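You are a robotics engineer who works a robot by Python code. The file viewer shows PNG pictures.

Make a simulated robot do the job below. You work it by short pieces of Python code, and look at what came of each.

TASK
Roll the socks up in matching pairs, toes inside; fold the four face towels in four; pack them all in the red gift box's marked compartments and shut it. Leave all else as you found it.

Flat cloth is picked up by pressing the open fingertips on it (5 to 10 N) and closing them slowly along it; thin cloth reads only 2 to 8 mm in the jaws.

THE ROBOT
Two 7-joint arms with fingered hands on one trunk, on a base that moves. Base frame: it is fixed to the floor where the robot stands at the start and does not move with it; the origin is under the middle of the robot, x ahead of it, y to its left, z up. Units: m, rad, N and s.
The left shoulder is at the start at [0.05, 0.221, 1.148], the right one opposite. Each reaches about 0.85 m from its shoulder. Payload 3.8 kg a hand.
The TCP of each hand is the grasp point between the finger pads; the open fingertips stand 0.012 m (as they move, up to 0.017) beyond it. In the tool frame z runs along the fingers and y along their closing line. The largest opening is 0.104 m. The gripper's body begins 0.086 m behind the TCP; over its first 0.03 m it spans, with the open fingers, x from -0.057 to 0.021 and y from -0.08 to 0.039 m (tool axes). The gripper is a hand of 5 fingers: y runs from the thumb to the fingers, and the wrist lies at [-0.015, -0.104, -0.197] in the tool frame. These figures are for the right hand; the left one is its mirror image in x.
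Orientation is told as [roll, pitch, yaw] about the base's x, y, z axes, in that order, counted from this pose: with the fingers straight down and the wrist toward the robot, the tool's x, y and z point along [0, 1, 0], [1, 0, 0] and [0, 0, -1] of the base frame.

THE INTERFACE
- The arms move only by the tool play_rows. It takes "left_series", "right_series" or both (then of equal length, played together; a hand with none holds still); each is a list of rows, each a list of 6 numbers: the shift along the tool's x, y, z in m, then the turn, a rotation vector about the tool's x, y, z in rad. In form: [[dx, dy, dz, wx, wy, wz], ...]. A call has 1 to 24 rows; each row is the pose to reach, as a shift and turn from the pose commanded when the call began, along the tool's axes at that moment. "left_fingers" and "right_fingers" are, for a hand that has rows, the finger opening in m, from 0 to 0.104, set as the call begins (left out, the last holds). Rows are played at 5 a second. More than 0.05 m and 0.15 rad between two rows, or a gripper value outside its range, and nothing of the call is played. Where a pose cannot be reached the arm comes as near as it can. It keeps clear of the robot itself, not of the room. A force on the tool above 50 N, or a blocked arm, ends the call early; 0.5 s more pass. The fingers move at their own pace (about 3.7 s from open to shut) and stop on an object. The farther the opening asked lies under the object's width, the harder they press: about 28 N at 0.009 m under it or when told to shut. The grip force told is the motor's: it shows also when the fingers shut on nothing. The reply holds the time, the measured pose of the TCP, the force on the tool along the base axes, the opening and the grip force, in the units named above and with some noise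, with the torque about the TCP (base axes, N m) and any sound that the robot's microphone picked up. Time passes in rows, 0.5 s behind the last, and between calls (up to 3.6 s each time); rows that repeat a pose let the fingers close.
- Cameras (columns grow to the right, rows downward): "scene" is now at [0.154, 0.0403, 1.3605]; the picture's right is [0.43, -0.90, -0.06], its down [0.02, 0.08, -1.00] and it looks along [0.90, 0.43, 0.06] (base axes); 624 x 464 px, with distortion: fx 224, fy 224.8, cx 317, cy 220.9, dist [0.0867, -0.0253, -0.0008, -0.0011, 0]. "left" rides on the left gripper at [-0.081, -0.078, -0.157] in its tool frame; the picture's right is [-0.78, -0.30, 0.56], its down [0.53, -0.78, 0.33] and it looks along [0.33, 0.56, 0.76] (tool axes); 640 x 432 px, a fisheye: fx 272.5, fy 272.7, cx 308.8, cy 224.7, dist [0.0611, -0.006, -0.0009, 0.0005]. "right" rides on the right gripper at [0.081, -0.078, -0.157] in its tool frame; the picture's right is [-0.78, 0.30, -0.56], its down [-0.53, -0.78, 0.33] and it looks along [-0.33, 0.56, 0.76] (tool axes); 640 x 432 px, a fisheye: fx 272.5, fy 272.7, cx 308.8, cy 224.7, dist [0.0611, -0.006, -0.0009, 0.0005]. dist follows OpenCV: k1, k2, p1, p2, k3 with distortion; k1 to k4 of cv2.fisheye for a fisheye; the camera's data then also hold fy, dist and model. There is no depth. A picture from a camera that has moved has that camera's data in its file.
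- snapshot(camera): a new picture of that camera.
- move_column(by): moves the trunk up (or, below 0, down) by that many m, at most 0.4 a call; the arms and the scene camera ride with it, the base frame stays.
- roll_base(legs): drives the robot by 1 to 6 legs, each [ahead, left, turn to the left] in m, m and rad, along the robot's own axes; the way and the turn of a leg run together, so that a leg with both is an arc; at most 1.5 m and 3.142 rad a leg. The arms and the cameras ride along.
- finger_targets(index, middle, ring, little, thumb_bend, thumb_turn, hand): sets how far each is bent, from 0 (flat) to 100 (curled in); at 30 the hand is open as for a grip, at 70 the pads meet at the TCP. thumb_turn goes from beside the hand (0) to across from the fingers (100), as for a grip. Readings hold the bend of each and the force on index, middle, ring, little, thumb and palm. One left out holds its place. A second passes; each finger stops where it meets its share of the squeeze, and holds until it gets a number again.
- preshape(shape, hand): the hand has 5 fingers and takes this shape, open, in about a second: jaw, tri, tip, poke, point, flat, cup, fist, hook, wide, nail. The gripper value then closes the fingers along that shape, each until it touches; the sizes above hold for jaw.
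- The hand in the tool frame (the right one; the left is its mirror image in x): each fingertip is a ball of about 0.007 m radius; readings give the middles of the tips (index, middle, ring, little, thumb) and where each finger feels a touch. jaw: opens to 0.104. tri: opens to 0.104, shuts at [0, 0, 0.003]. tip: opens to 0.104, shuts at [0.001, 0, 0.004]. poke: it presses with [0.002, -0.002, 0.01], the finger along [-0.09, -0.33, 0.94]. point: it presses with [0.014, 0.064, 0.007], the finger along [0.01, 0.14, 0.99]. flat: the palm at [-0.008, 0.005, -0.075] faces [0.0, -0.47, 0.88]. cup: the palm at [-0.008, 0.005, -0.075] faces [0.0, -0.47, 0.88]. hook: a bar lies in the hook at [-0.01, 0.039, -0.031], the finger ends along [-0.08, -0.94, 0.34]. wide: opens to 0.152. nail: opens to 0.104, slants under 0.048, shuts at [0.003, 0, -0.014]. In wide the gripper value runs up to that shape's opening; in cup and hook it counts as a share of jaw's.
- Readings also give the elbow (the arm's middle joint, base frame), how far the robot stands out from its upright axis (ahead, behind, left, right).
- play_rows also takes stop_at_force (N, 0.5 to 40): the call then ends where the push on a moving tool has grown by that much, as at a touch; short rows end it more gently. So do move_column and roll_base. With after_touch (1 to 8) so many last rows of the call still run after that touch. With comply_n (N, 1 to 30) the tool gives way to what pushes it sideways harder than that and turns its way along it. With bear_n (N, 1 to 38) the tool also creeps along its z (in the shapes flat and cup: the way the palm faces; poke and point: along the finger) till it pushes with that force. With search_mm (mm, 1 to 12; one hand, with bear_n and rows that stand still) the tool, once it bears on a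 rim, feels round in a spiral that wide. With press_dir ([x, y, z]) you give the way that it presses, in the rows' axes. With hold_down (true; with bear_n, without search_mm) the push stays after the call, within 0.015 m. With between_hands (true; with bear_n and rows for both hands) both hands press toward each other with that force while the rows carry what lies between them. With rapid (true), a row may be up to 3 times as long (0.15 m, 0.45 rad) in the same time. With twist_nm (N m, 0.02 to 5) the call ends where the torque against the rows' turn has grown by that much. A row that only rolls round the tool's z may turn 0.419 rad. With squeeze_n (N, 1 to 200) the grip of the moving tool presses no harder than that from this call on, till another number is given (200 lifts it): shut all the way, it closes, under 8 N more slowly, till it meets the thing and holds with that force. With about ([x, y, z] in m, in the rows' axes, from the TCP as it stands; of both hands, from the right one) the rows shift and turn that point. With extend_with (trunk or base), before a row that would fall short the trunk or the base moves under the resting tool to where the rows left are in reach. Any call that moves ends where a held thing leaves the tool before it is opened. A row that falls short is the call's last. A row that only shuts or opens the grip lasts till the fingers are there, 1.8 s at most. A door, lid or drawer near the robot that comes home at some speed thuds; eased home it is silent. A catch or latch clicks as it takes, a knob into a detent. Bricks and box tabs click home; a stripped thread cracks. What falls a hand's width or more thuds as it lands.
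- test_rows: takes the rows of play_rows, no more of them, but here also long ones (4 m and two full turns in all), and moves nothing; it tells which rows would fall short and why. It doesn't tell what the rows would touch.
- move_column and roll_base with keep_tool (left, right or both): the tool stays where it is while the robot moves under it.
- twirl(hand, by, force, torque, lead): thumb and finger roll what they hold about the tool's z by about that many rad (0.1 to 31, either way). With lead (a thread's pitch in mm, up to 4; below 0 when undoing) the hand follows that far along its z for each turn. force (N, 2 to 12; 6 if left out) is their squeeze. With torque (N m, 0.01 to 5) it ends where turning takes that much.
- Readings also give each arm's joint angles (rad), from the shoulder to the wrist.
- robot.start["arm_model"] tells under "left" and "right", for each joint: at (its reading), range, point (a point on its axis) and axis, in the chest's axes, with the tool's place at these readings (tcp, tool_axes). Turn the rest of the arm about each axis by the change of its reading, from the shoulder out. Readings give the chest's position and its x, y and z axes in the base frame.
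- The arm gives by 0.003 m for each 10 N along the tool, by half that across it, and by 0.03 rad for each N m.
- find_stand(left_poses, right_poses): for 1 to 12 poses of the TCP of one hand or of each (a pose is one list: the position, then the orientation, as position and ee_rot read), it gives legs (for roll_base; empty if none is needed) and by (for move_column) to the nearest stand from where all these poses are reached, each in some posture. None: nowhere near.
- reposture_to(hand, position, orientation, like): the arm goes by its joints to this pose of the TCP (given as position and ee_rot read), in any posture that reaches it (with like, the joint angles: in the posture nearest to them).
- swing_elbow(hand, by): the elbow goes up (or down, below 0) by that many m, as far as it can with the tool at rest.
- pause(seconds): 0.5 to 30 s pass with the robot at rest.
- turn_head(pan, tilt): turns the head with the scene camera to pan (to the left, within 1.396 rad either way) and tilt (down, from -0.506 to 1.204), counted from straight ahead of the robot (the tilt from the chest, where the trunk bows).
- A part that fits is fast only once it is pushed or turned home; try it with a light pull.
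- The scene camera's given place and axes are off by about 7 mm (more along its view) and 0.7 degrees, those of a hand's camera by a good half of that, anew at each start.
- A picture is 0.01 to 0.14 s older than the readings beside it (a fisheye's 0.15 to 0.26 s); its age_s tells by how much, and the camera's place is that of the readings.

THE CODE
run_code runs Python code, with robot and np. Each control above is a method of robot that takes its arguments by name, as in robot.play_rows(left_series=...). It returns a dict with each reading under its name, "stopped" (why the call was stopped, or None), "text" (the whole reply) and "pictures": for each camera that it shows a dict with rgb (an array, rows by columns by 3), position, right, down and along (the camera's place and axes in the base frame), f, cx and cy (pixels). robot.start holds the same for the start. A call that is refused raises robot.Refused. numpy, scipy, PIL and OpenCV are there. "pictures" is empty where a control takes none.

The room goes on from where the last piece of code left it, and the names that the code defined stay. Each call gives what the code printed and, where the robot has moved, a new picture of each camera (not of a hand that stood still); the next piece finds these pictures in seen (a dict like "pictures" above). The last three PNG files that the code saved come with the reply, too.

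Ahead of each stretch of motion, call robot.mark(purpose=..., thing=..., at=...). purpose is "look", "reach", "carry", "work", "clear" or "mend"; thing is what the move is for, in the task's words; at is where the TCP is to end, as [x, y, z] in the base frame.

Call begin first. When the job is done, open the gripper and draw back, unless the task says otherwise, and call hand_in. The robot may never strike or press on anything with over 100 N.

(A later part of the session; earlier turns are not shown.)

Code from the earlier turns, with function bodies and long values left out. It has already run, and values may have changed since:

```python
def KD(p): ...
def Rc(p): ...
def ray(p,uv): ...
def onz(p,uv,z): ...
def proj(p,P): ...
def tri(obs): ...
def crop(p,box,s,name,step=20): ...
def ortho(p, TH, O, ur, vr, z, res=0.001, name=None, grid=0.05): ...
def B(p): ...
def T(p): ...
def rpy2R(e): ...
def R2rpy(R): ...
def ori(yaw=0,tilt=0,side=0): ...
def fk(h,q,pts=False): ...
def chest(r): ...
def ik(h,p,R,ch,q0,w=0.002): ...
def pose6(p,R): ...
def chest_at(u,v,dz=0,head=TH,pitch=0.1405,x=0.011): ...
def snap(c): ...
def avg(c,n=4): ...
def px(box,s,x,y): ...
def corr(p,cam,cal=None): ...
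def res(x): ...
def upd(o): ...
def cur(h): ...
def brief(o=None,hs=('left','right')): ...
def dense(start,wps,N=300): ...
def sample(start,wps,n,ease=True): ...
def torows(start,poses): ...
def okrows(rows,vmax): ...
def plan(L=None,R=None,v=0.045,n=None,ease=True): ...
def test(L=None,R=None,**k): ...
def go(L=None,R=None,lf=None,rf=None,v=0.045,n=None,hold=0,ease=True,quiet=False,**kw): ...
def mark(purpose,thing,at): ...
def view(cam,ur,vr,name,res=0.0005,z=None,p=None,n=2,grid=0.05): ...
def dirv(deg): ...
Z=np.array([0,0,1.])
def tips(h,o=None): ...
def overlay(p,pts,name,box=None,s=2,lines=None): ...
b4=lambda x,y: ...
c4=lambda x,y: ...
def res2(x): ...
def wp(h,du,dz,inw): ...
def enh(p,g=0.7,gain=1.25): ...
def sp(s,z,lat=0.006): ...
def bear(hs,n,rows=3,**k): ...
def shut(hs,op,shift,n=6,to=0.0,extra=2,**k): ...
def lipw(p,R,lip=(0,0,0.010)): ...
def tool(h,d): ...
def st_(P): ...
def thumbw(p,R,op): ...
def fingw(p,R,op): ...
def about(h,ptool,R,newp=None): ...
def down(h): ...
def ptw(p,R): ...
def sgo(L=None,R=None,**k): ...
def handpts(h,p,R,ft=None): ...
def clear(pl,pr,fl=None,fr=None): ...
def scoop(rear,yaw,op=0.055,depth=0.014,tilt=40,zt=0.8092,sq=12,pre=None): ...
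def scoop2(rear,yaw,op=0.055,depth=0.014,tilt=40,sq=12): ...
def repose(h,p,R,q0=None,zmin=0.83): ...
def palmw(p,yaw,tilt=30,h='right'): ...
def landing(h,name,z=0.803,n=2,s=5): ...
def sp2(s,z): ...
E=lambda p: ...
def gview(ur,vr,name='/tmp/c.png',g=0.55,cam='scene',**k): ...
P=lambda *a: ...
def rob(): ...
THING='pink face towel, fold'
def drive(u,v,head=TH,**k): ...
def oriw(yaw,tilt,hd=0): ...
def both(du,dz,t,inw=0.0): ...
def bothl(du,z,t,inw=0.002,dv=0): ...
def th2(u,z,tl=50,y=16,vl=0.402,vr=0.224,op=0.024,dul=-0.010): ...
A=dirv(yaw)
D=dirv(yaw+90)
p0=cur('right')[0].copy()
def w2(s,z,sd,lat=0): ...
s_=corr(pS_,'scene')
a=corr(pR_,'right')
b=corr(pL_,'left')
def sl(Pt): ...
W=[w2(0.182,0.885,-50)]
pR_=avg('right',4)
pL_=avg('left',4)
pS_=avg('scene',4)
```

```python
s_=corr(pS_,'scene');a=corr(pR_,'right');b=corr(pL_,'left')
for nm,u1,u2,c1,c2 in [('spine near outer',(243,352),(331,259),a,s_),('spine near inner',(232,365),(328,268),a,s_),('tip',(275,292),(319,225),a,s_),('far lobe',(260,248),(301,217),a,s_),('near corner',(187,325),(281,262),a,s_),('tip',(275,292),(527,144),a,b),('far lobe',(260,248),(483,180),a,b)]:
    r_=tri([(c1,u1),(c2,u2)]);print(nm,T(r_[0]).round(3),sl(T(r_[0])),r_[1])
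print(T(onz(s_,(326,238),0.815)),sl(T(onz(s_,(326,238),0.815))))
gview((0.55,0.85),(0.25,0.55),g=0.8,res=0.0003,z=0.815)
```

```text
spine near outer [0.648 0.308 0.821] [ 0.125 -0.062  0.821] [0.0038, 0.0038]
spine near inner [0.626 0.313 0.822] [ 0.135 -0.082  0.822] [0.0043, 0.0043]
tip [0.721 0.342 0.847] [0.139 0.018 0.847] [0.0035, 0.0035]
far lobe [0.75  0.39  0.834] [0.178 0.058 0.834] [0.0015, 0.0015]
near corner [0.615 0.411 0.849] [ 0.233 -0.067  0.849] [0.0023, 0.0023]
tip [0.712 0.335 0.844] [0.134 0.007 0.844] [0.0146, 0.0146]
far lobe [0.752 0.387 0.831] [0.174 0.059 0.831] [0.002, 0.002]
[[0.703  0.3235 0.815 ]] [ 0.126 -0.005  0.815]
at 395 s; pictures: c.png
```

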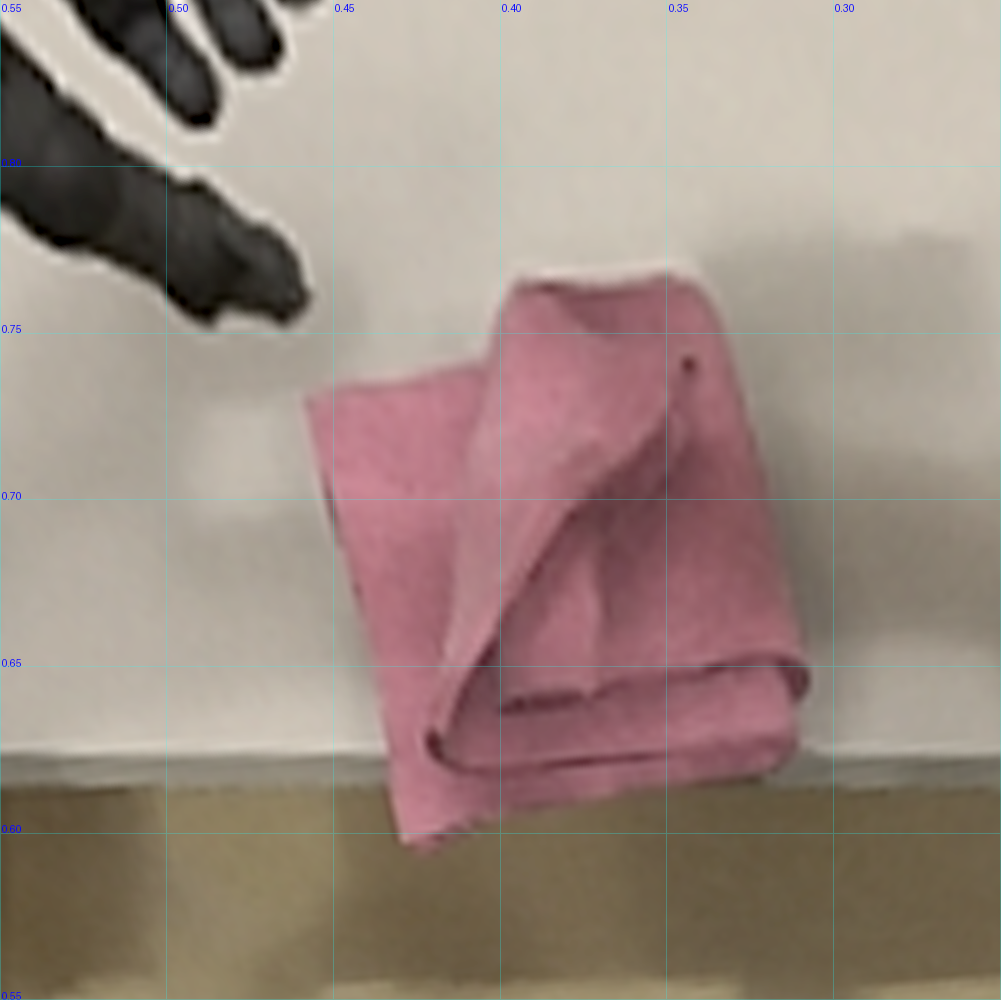

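```python
ZB={'right':0.8100,'left':0.8040}   # told height of a fingertip's middle when it stands on the table
def spinepose(h,F,yaw,op,hs):
    t=np.degrees(np.arcsin(min(0.72,hs/(op+0.014))));return fingw(F,ori(yaw,t),op)
yaw=104;D=dirv(yaw);op=0.036;hs=0.012
rear=P(0.678,0.317,0);F=rear+D*(op+0.014-0.012)+Z*(ZB['right']+hs)
w=spinepose('right',F,yaw,op,hs)
W=[(P(0.70,0.33,0.935),ori(55,2,-10)),(w[0]-D*0.035+Z*0.04,w[1]),(w[0]-D*0.012+Z*0.014,w[1]),(w[0]+Z*0.007,w[1])]
mark('mend',THING,w[0])
o=sgo(R=W,rf=op,v=0.03)
pR_=corr(avg('right',3),'right');t=tips('right');print(t.round(3))
crop(enh(pR_),(180,140,420,400),4,'/tmp/a.png');crop(enh(avg('left',3),0.8,1.0),(450,80,630,270),5,'/tmp/b.png');crop(enh(avg('scene',3),0.8,1.0),(230,170,390,290),6,'/tmp/c.png')
```

```text
t 399.2 stopped: None
  right [0.6732 0.3303 0.8274] yaw 104 z [-0.06  0.23 -0.97] F [ 0.5 -0.5  0.8] open 0.0368 grip 0.0 ff [0.0, 0.0, 0.0, 0.0, 0.1, 0.0] q [ 1.23  0.63 -1.4   1.64  1.95 -0.95 -1.11]
   > right joints allow a turn about the tool's z of: [3.491, -2.269]
[[0.662 0.354 0.83 ]
 [0.678 0.357 0.83 ]
 [0.693 0.361 0.834]
 [0.709 0.363 0.845]
 [0.679 0.306 0.818]]
at 399 s; pictures: scene, right, a.png, b.png, c.png
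```

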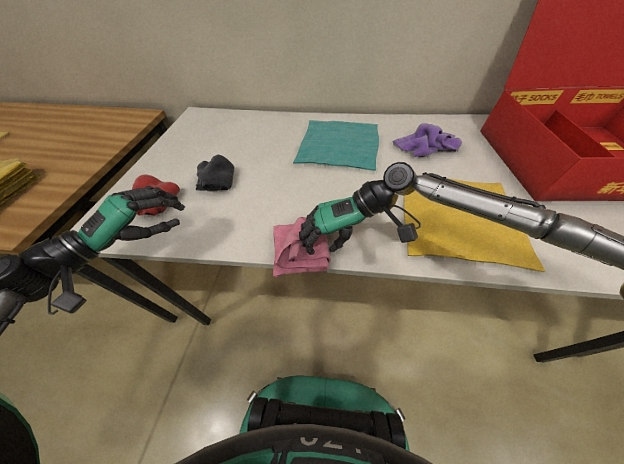

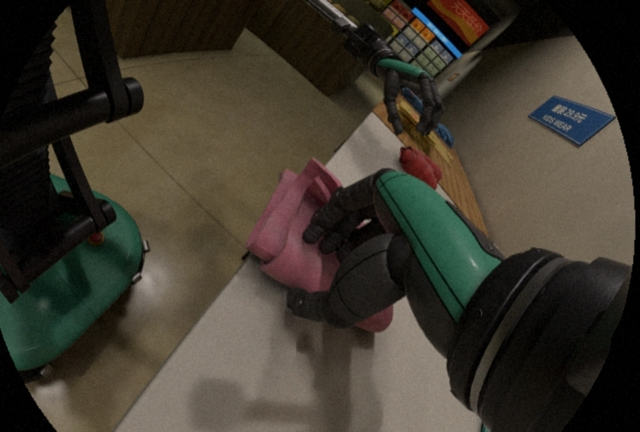

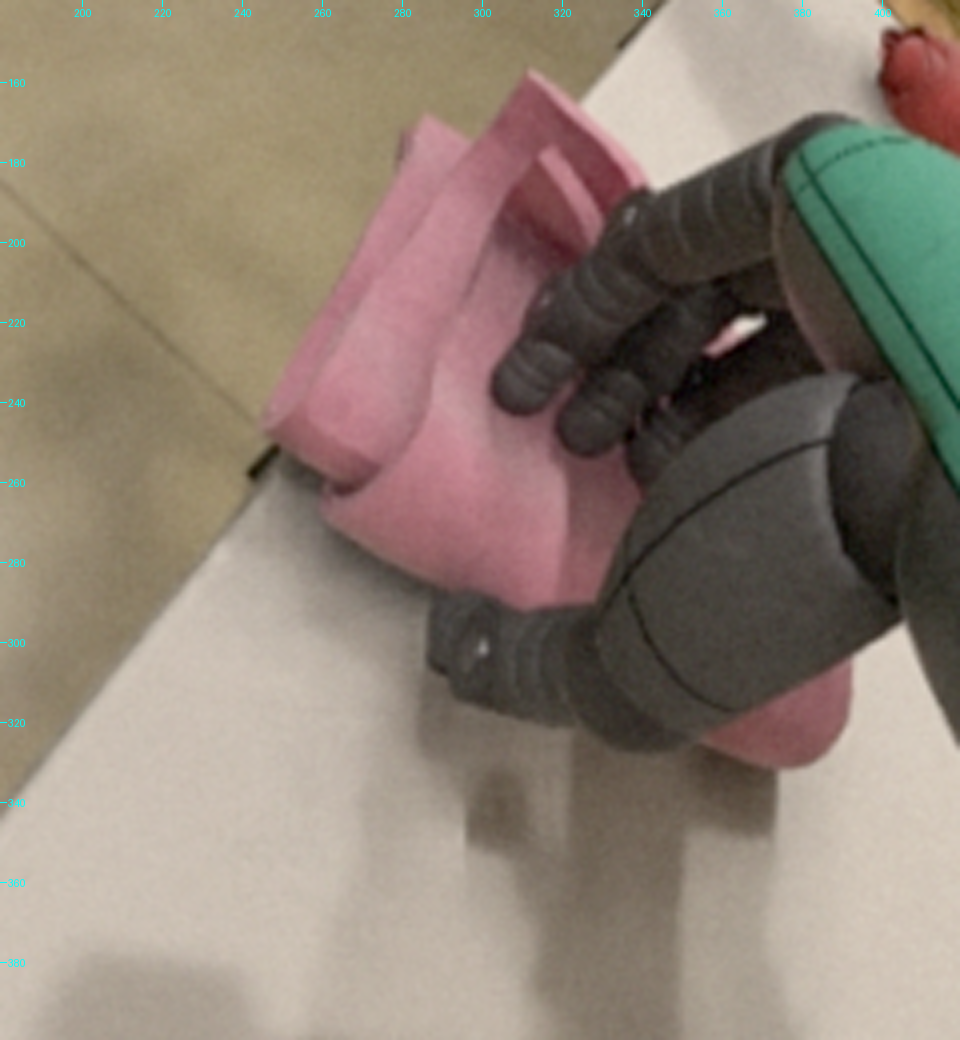

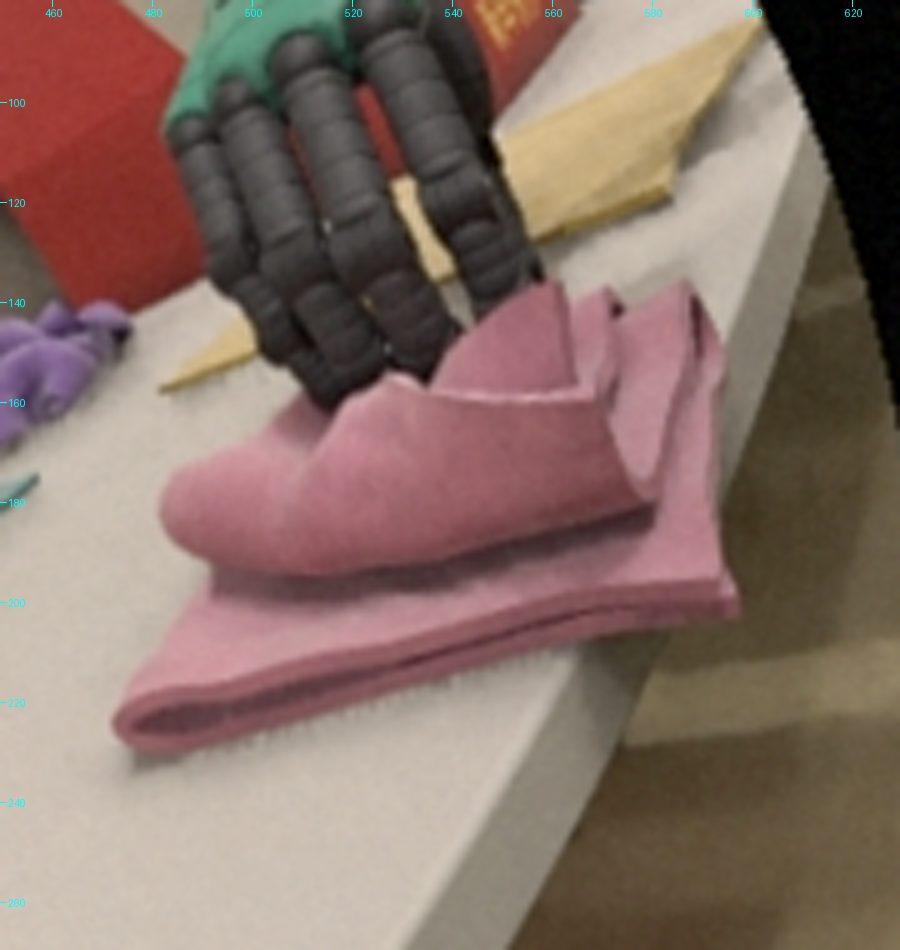

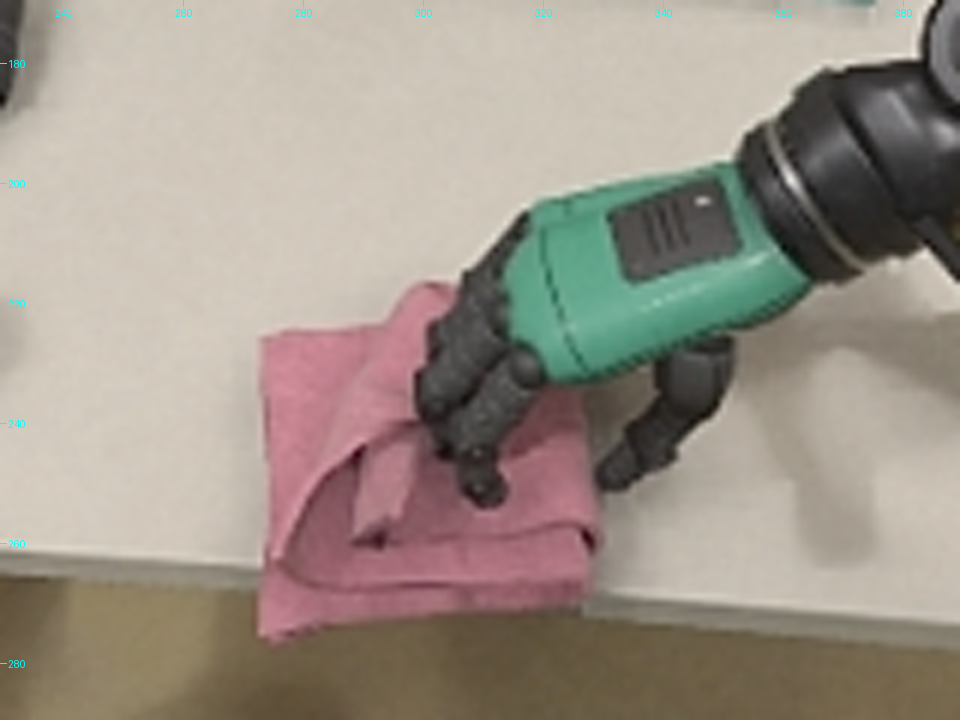

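```python
def activescoop(h,yaw,op,sq=20):
    t=tips(h);zf=(t[0,2]+t[1,2])/2;hs=max(0.004,zf-ZB[h]-0.0003)
    p,R=cur(h);F=p+T(R@np.array([0,op/2+0.007,0.004]));F[2]=zf
    m=int(np.ceil(op/0.028/0.2));poses=[]
    for i in range(m+3):
        o_=max(0.005,op*(1-(i+1)/m));poses.append(spinepose(h,F,yaw,o_,hs))
    print('stack',round(hs,4))
    return upd(robot.play_rows(**{h+'_series':torows(cur(h),poses),h+'_fingers':0.0},squeeze_n=sq))
mark('mend',THING,w[0])
o=go(R=[(w[0]+D*0.004-Z*0.004,w[1])],v=0.004,ease=False,stop_at_force=2.5);print(tips('right').round(4))
o=activescoop('right',yaw,op);brief(o,['right']);print(tips('right').round(4))
crop(enh(avg('right',3)),(180,140,420,400),4,'/tmp/a.png');crop(enh(avg('left',3),0.8,1.0),(450,80,630,270),5,'/tmp/b.png');crop(enh(avg('scene',3),0.8,1.0),(230,170,390,290),6,'/tmp/c.png')
```

```text
t 400.6 stopped: stopped in row 3 (right hand): the force on the tool changed by as much as was asked; the commanded pose now lies on the row's line, as far along as the tool got
  right [0.6742 0.3317 0.8214] yaw 104 z [-0.05  0.23 -0.97] F [ 0.2 -0.8  3. ] open 0.0368 grip 0.1 ff [0.0, 0.1, 0.0, 0.1, 0.0, 0.0] q [ 1.21  0.62 -1.4   1.63  1.94 -0.94 -1.12]
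   > right joints allow a turn about the tool's z of: [0.524, -2.269]
   > stopped in row 3 (right hand): the force on the tool changed by as much as was asked; the commanded pose now lies on the row's line, as far along as the tool got
[[0.6627 0.3554 0.824 ]
 [0.6791 0.3583 0.824 ]
 [0.6946 0.3618 0.8271]
 [0.7102 0.3643 0.8395]
 [0.6802 0.3079 0.8122]]
stack 0.0137
Traceback (most recent call last):
  File "code137", line 12, in <module>
    o=activescoop('right',yaw,op);brief(o,['right']);print(tips('right').round(4))
  File "code137", line 9, in activescoop
    return upd(robot.play_rows(**{h+'_series':torows(cur(h),poses),h+'_fingers':0.0},squeeze_n=sq))
               ~~~~~~~~~~~~~~~^^^^^^^^^^^^^^^^^^^^^^^^^^^^^^^^^^^^^^^^^^^^^^^^^^^^^^^^^^^^^^^^^^^^
Refused: row 6 steps farther than a row can; nothing moved
at 401 s; pictures: scene, right
```

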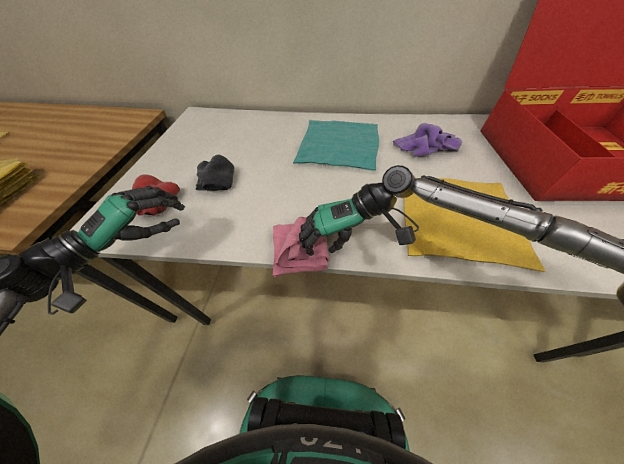

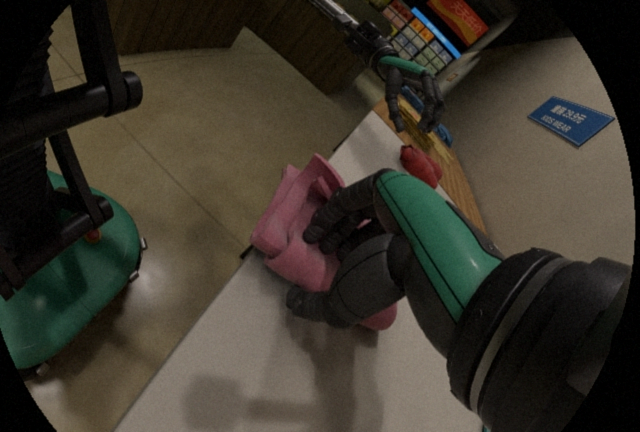

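```python
def activescoop(h,yaw,op,sq=20):
    t=tips(h);zf=(t[0,2]+t[1,2])/2;hs=max(0.004,zf-ZB[h]-0.0003)
    p,R=cur(h);F=p+T(R@np.array([0,op/2+0.007,0.004]));F[2]=zf
    m=int(np.ceil(op/0.028/0.2));poses=[];tl=np.degrees(np.arcsin(T(R[:,1])[2]))
    for i in range(m+3):
        o_=max(0.007,op*(1-(i+1)/m));tw=np.degrees(np.arcsin(min(0.66,hs/(o_+0.014))));tl=min(tw,tl+7.5)
        poses.append(fingw(F,ori(yaw,tl),o_))
    print('stack',round(hs,4))
    return upd(robot.play_rows(**{h+'_series':torows(cur(h),poses),h+'_fingers':0.0},squeeze_n=sq))
o=activescoop('right',yaw,op);brief(o,['right']);print(tips('right').round(4))
crop(enh(avg('right',3)),(180,140,420,400),4,'/tmp/a.png');crop(enh(avg('left',3),0.8,1.0),(450,80,630,270),5,'/tmp/b.png');crop(enh(avg('scene',3),0.8,1.0),(230,170,390,290),6,'/tmp/c.png')
```

```text
stack 0.0137
t 403.1 stopped: None
  right [0.67   0.3456 0.8222] yaw 104 z [-0.16  0.64 -0.76] F [-0.1 -1.2  5.5] open 0.0036 grip 20.4 ff [0.1, 0.1, 0.0, 0.0, 0.0, 0.1] q [ 0.89  0.57 -1.13  1.43  2.33 -1.05 -1.62]
   > right joints allow a turn about the tool's z of: [1.047, -1.92]
[[0.6611 0.3524 0.8229]
 [0.6785 0.3577 0.8236]
 [0.6966 0.3536 0.8227]
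 [0.7127 0.351  0.8332]
 [0.6702 0.337  0.8115]]
at 403 s; pictures: scene, right, a.png, b.png, c.png
```

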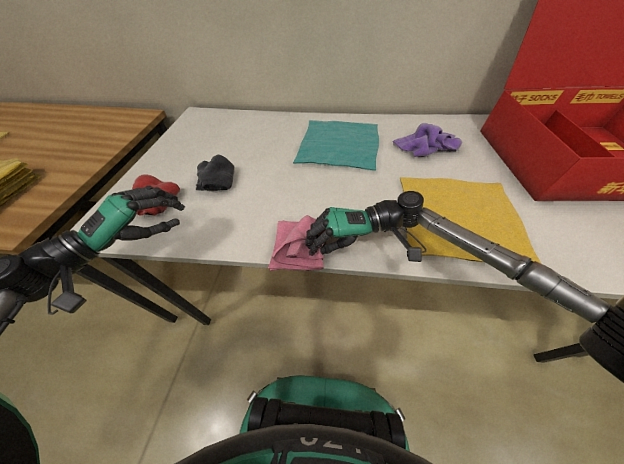

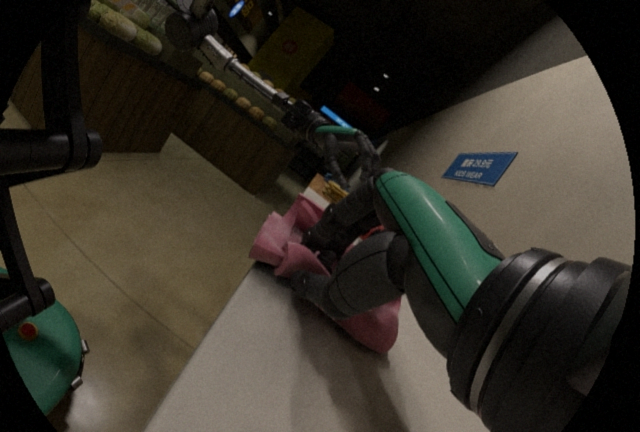

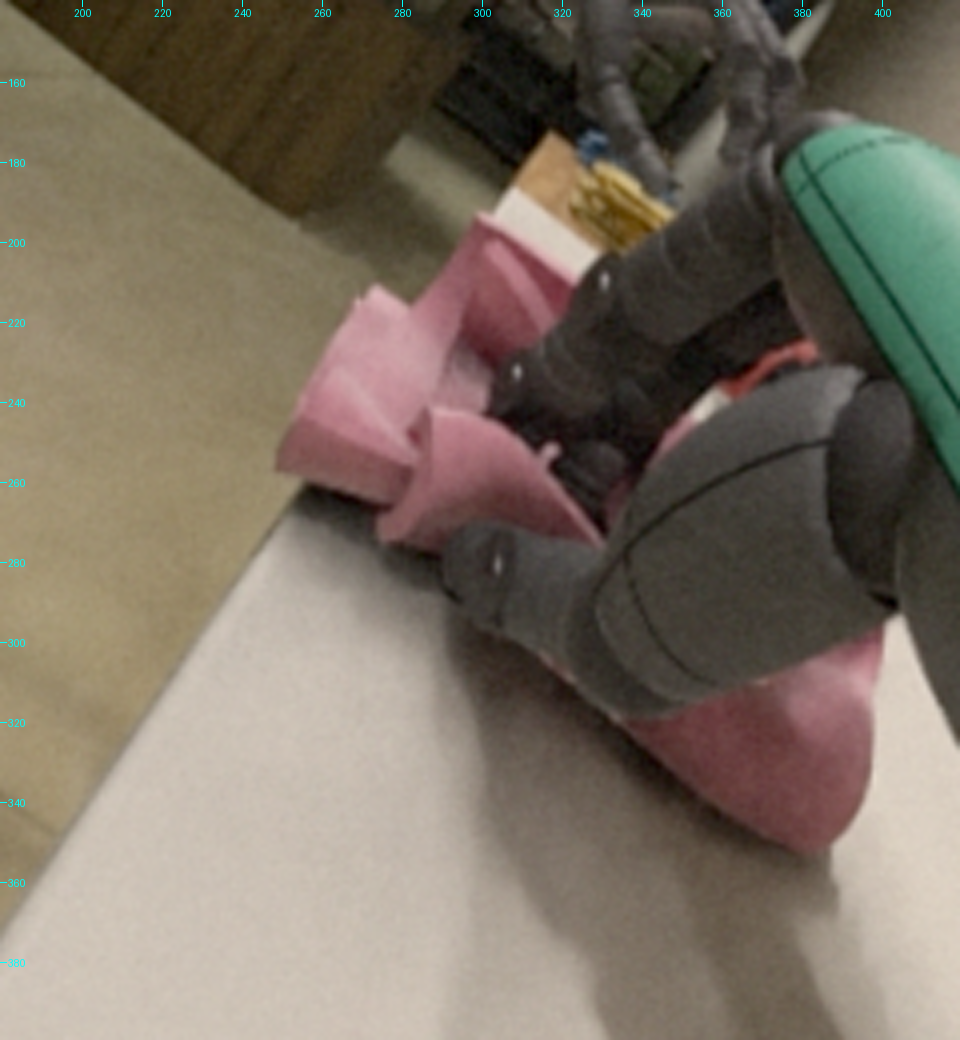

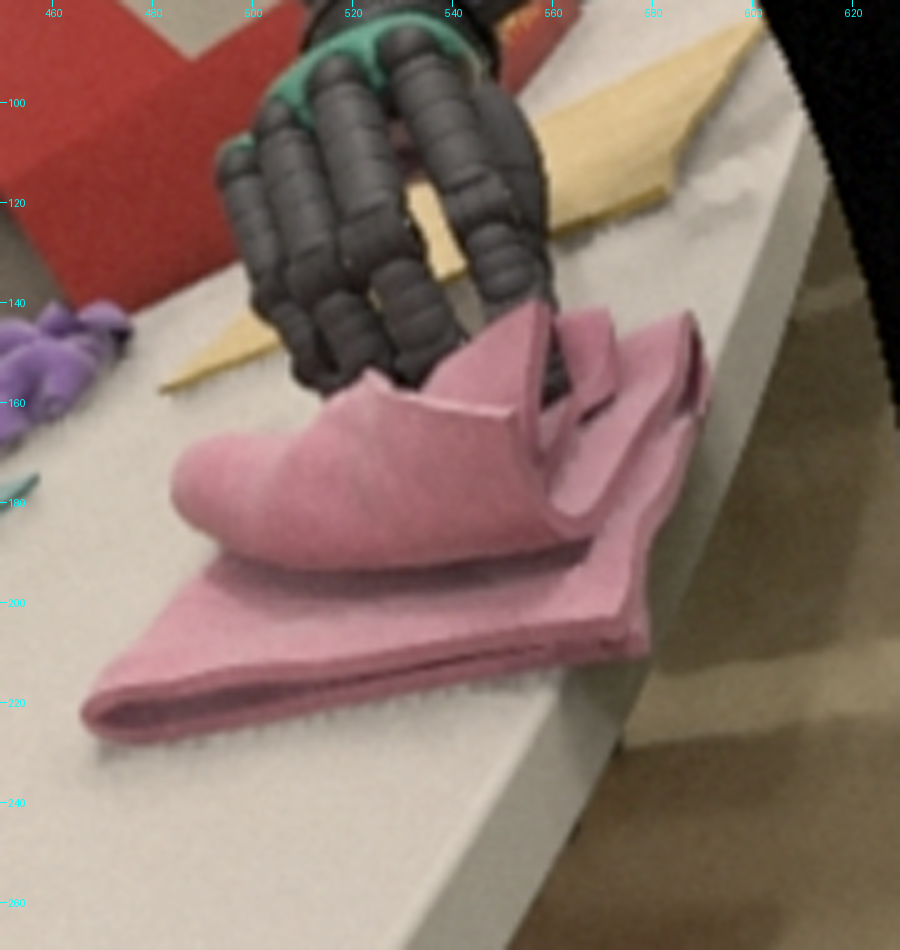

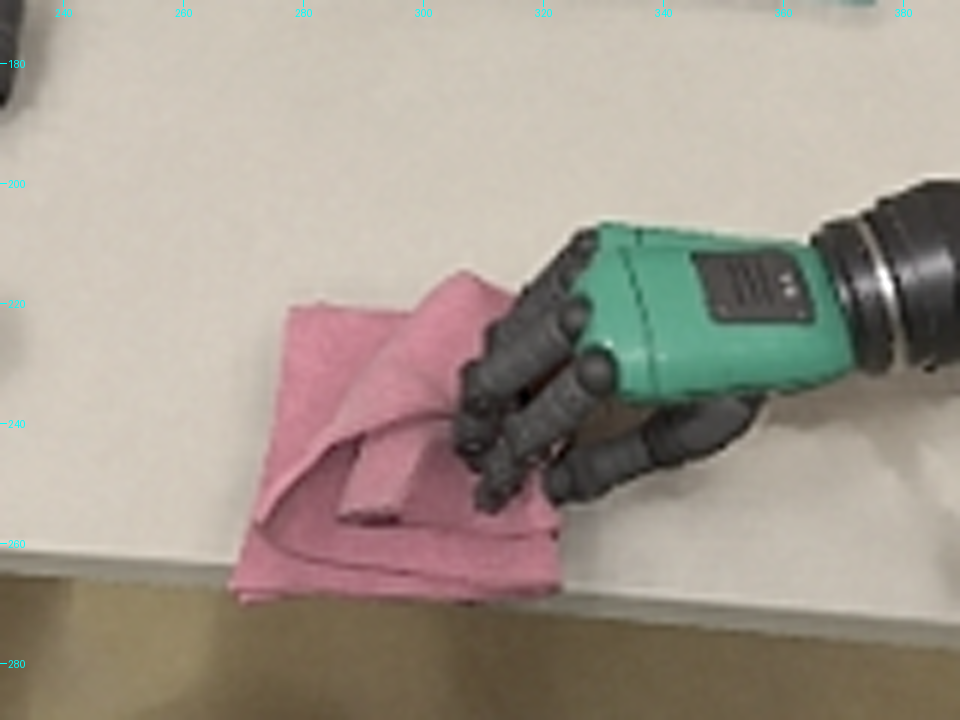

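```python
W=[lipw(P(0.68,0.36,0.86),ori(104,30)),lipw(P(0.71,0.40,0.93),ori(104,8)),lipw(P(0.735,0.42,0.965),ori(104,-12))]
print([clear(cur('left'),w) for w in W])
mark('mend',THING,W[-1][0])
o=sgo(R=W,v=0.03)
crop(enh(avg('right',3)),(100,100,420,420),3,'/tmp/a.png');crop(enh(avg('left',3),0.8,1.0),(380,20,620,270),4,'/tmp/b.png');crop(enh(avg('scene',3),0.8,1.0),(220,120,380,270),6,'/tmp/c.png')
```

```text
[(np.float64(0.234), np.int64(3), np.int64(11)), (np.float64(0.191), np.int64(3), np.int64(11)), (np.float64(0.171), np.int64(2), np.int64(11))]
t 405.6 stopped: None
  right [0.7356 0.4226 0.9717] yaw 104 z [ 0.05 -0.2  -0.98] F [ 0.2 -0.   0.3] open 0.0 grip 20.1 ff [0.1, 0.1, 0.0, 0.1, 0.0, 0.1] q [ 1.74  0.07 -1.49  1.17  1.86 -1.33 -0.74]
   > right joints allow a turn about the tool's z of: [2.618, -0.698]
at 408 s; pictures: scene, right, a.png, b.png, c.png
```

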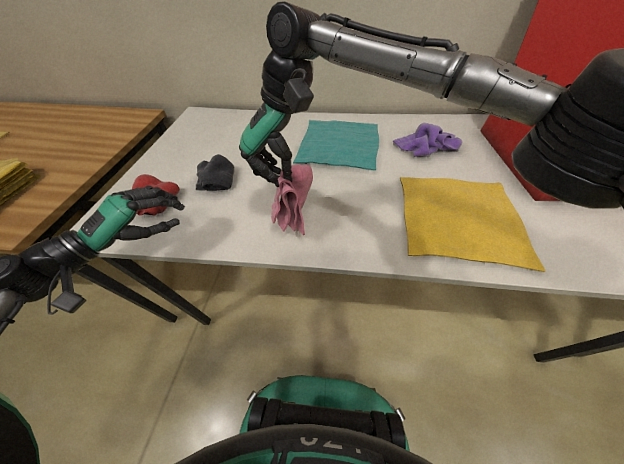

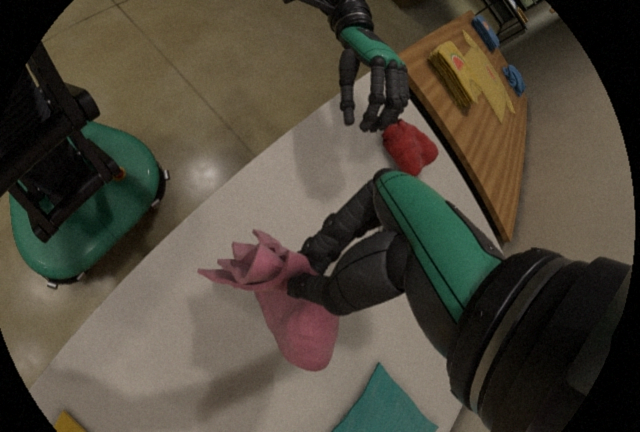

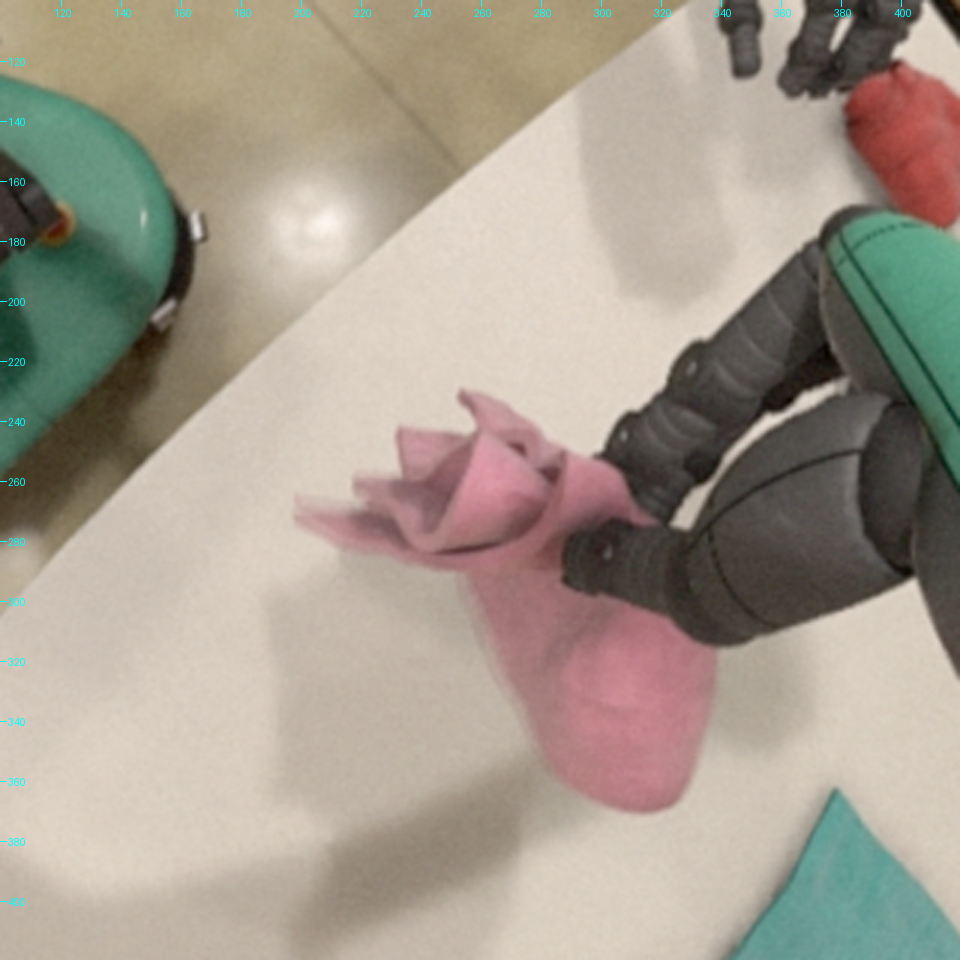

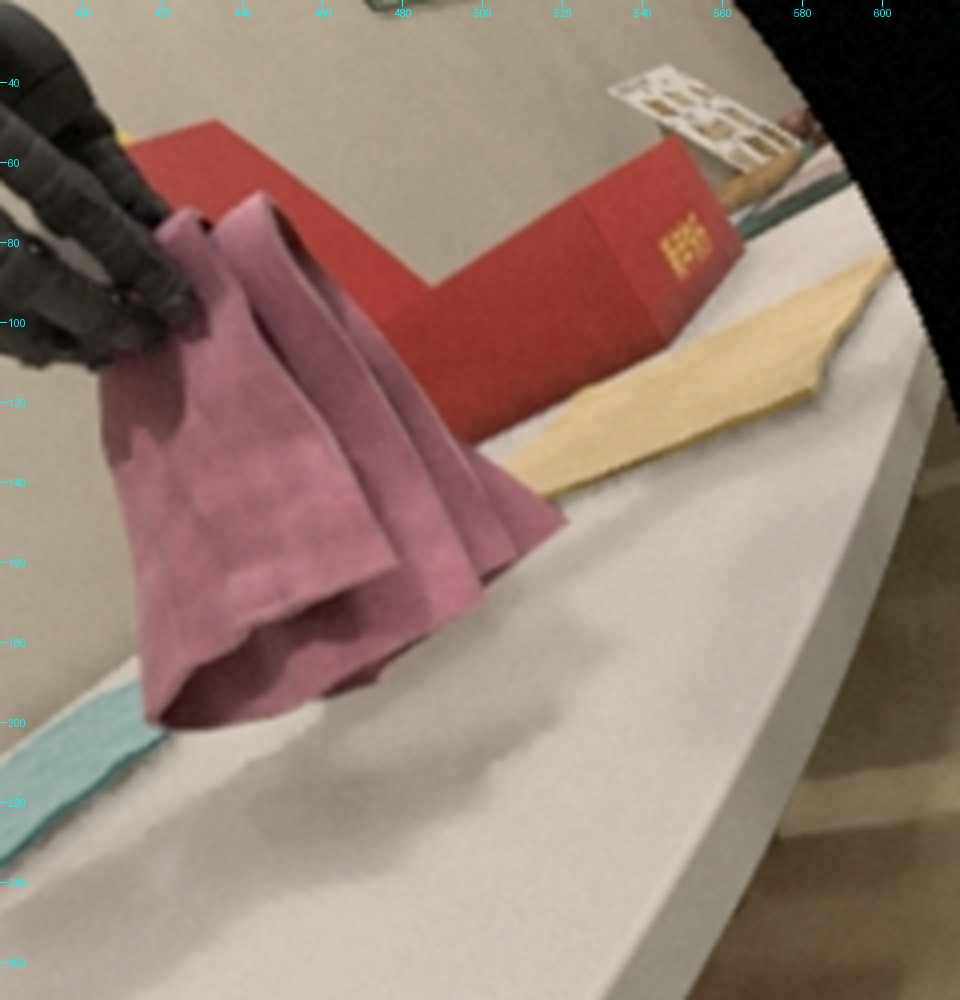

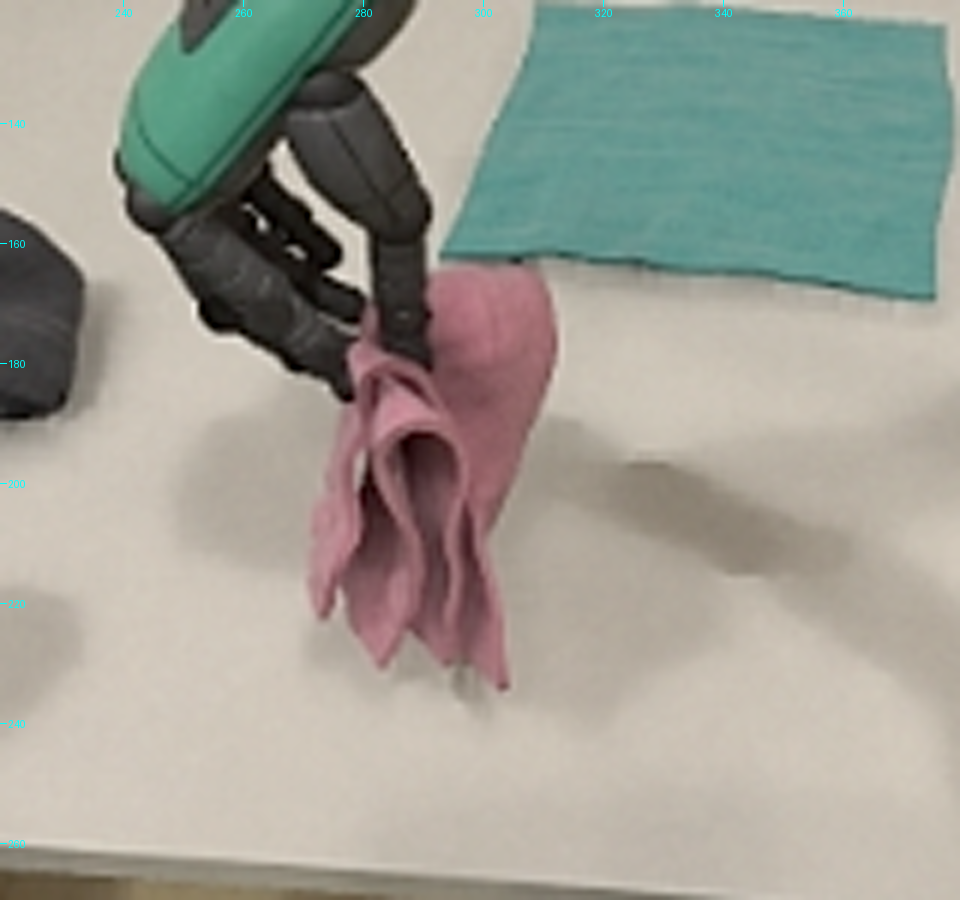

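```python
W=[lipw(P(0.735,0.485,0.95),ori(103,20)),lipw(P(0.735,0.485,0.925),ori(102,42)),lipw(P(0.735,0.445,0.895),ori(102,45)),lipw(P(0.735,0.405,0.855),ori(102,45)),lipw(P(0.735,0.378,0.819),ori(102,44))]
print([clear(cur('left'),w)[0] for w in W])
mark('carry',THING,W[-1][0])
o=sgo(R=W,v=0.025)
crop(enh(avg('left',3),0.8,1.0),(420,80,630,290),4,'/tmp/b.png');crop(enh(avg('scene',3),0.8,1.0),(220,160,380,280),6,'/tmp/c.png')
```

```text
[np.float64(0.143), np.float64(0.139), np.float64(0.175), np.float64(0.218), np.float64(0.245)]
t 414.1 stopped: None
  right [0.7364 0.3707 0.8272] yaw 102 z [-0.14  0.68 -0.72] F [0.  0.  3.5] open 0.0 grip 20.6 ff [0.1, 0.0, 0.0, 0.1, 0.0, 0.0] q [ 0.96  0.34 -1.03  1.07  2.31 -1.18 -1.67]
   > right joints allow a turn about the tool's z of: [1.047, -0.873]
at 414 s; pictures: scene, right, b.png, c.png
```

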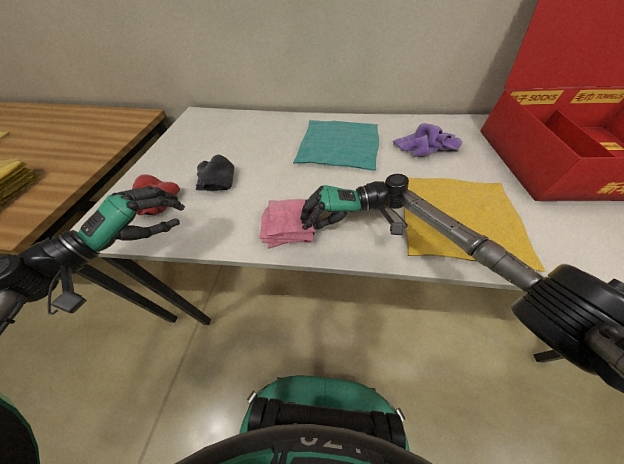

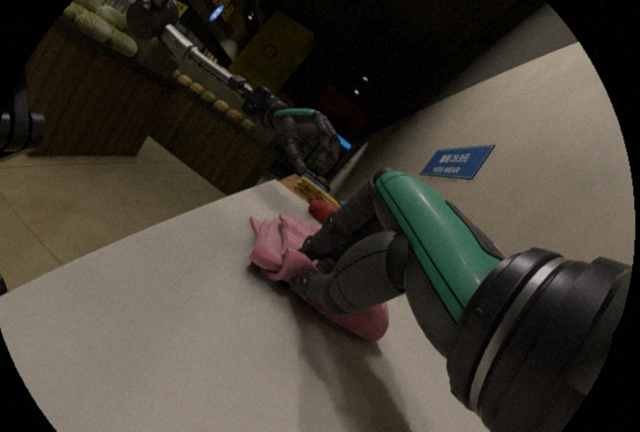

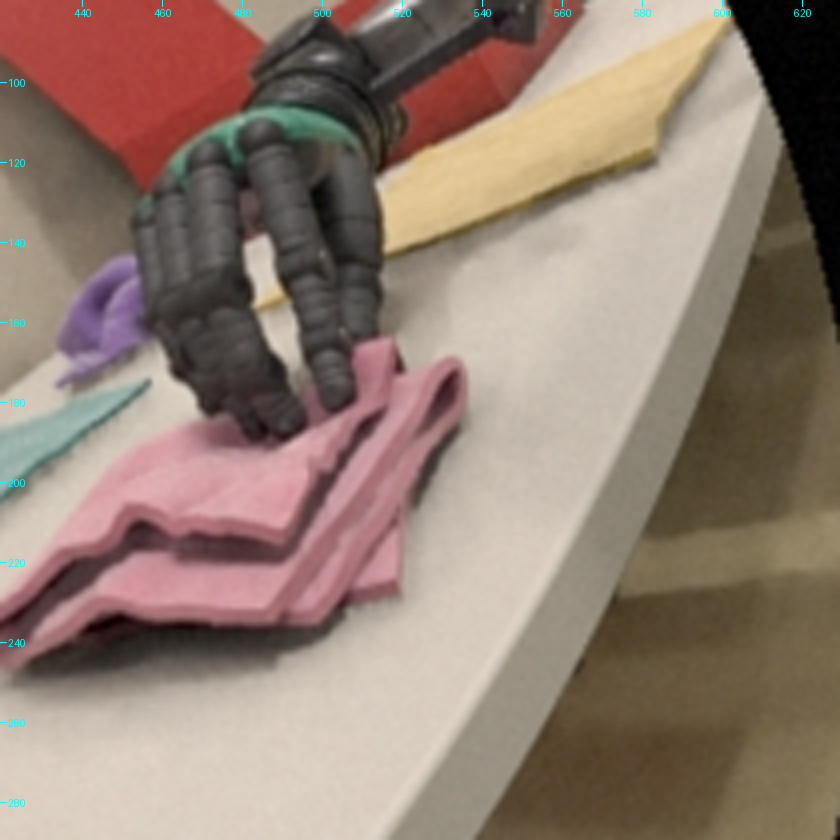

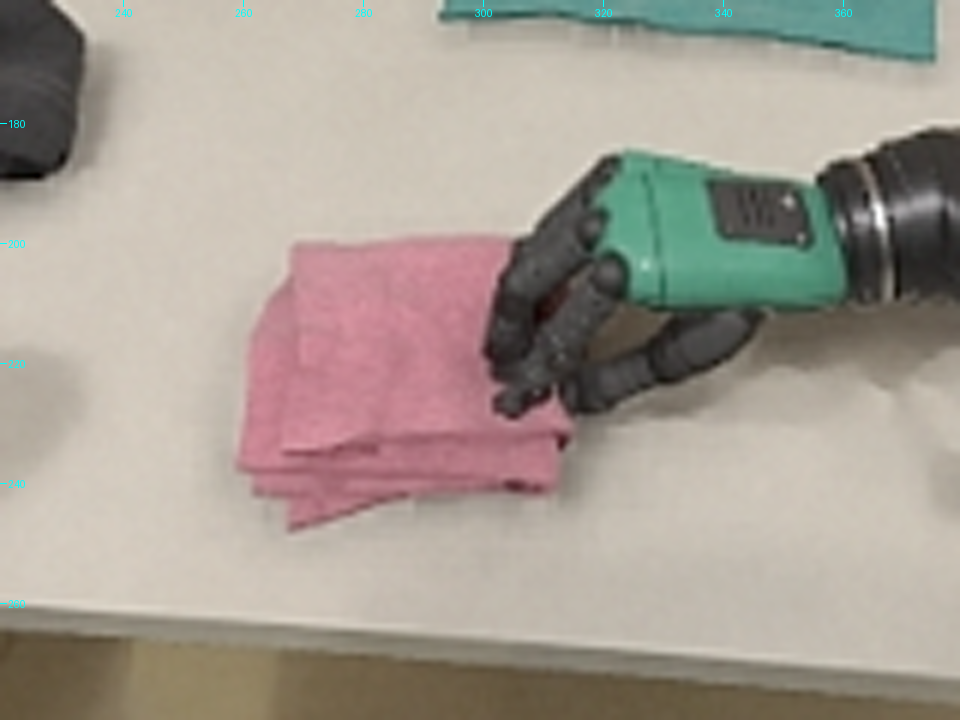

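```python
def release(h,yaw,back=0.04,up=0.05,op=0.03,extra=None):
    D=dirv(yaw);p,R=cur(h)
    mark('clear',THING,p-D*back+Z*up)
    go(**{h[0].upper():[(tool(h,[0,op/2-0.003,0])-D*0.010+Z*0.001,None)],h[0]+'f':op},n=4,quiet=True)
    p,R=cur(h)
    return sgo(**{h[0].upper():[(p-D*0.02+Z*0.004,None)]+(extra or [(p-D*back+Z*up,None)])},v=0.03)
o=release('right',102,extra=[(P(0.76,0.30,0.90),ori(85,28))])
crop(enh(avg('left',3),0.8,1.0),(390,120,600,300),4,'/tmp/b.png');crop(enh(avg('right',3)),(120,120,380,340),4,'/tmp/a.png')
gview((0.62,0.9),(0.3,0.58),g=0.8,res=0.0003,z=0.81)
```

```text
t 416.8 stopped: None
  right [0.7593 0.3002 0.9005] yaw 85 z [ 0.04  0.47 -0.88] F [ 0.1 -0.3  0.7] open 0.0304 grip 0.0 ff [0.0, 0.1, 0.1, 0.0, 0.0, 0.0] q [ 1.11  0.72 -1.12  1.58  2.07 -0.84 -1.09]
   > right joints allow a turn about the tool's z of: [0.524, -2.269]
at 417 s; pictures: scene, right, b.png, a.png, c.png
```

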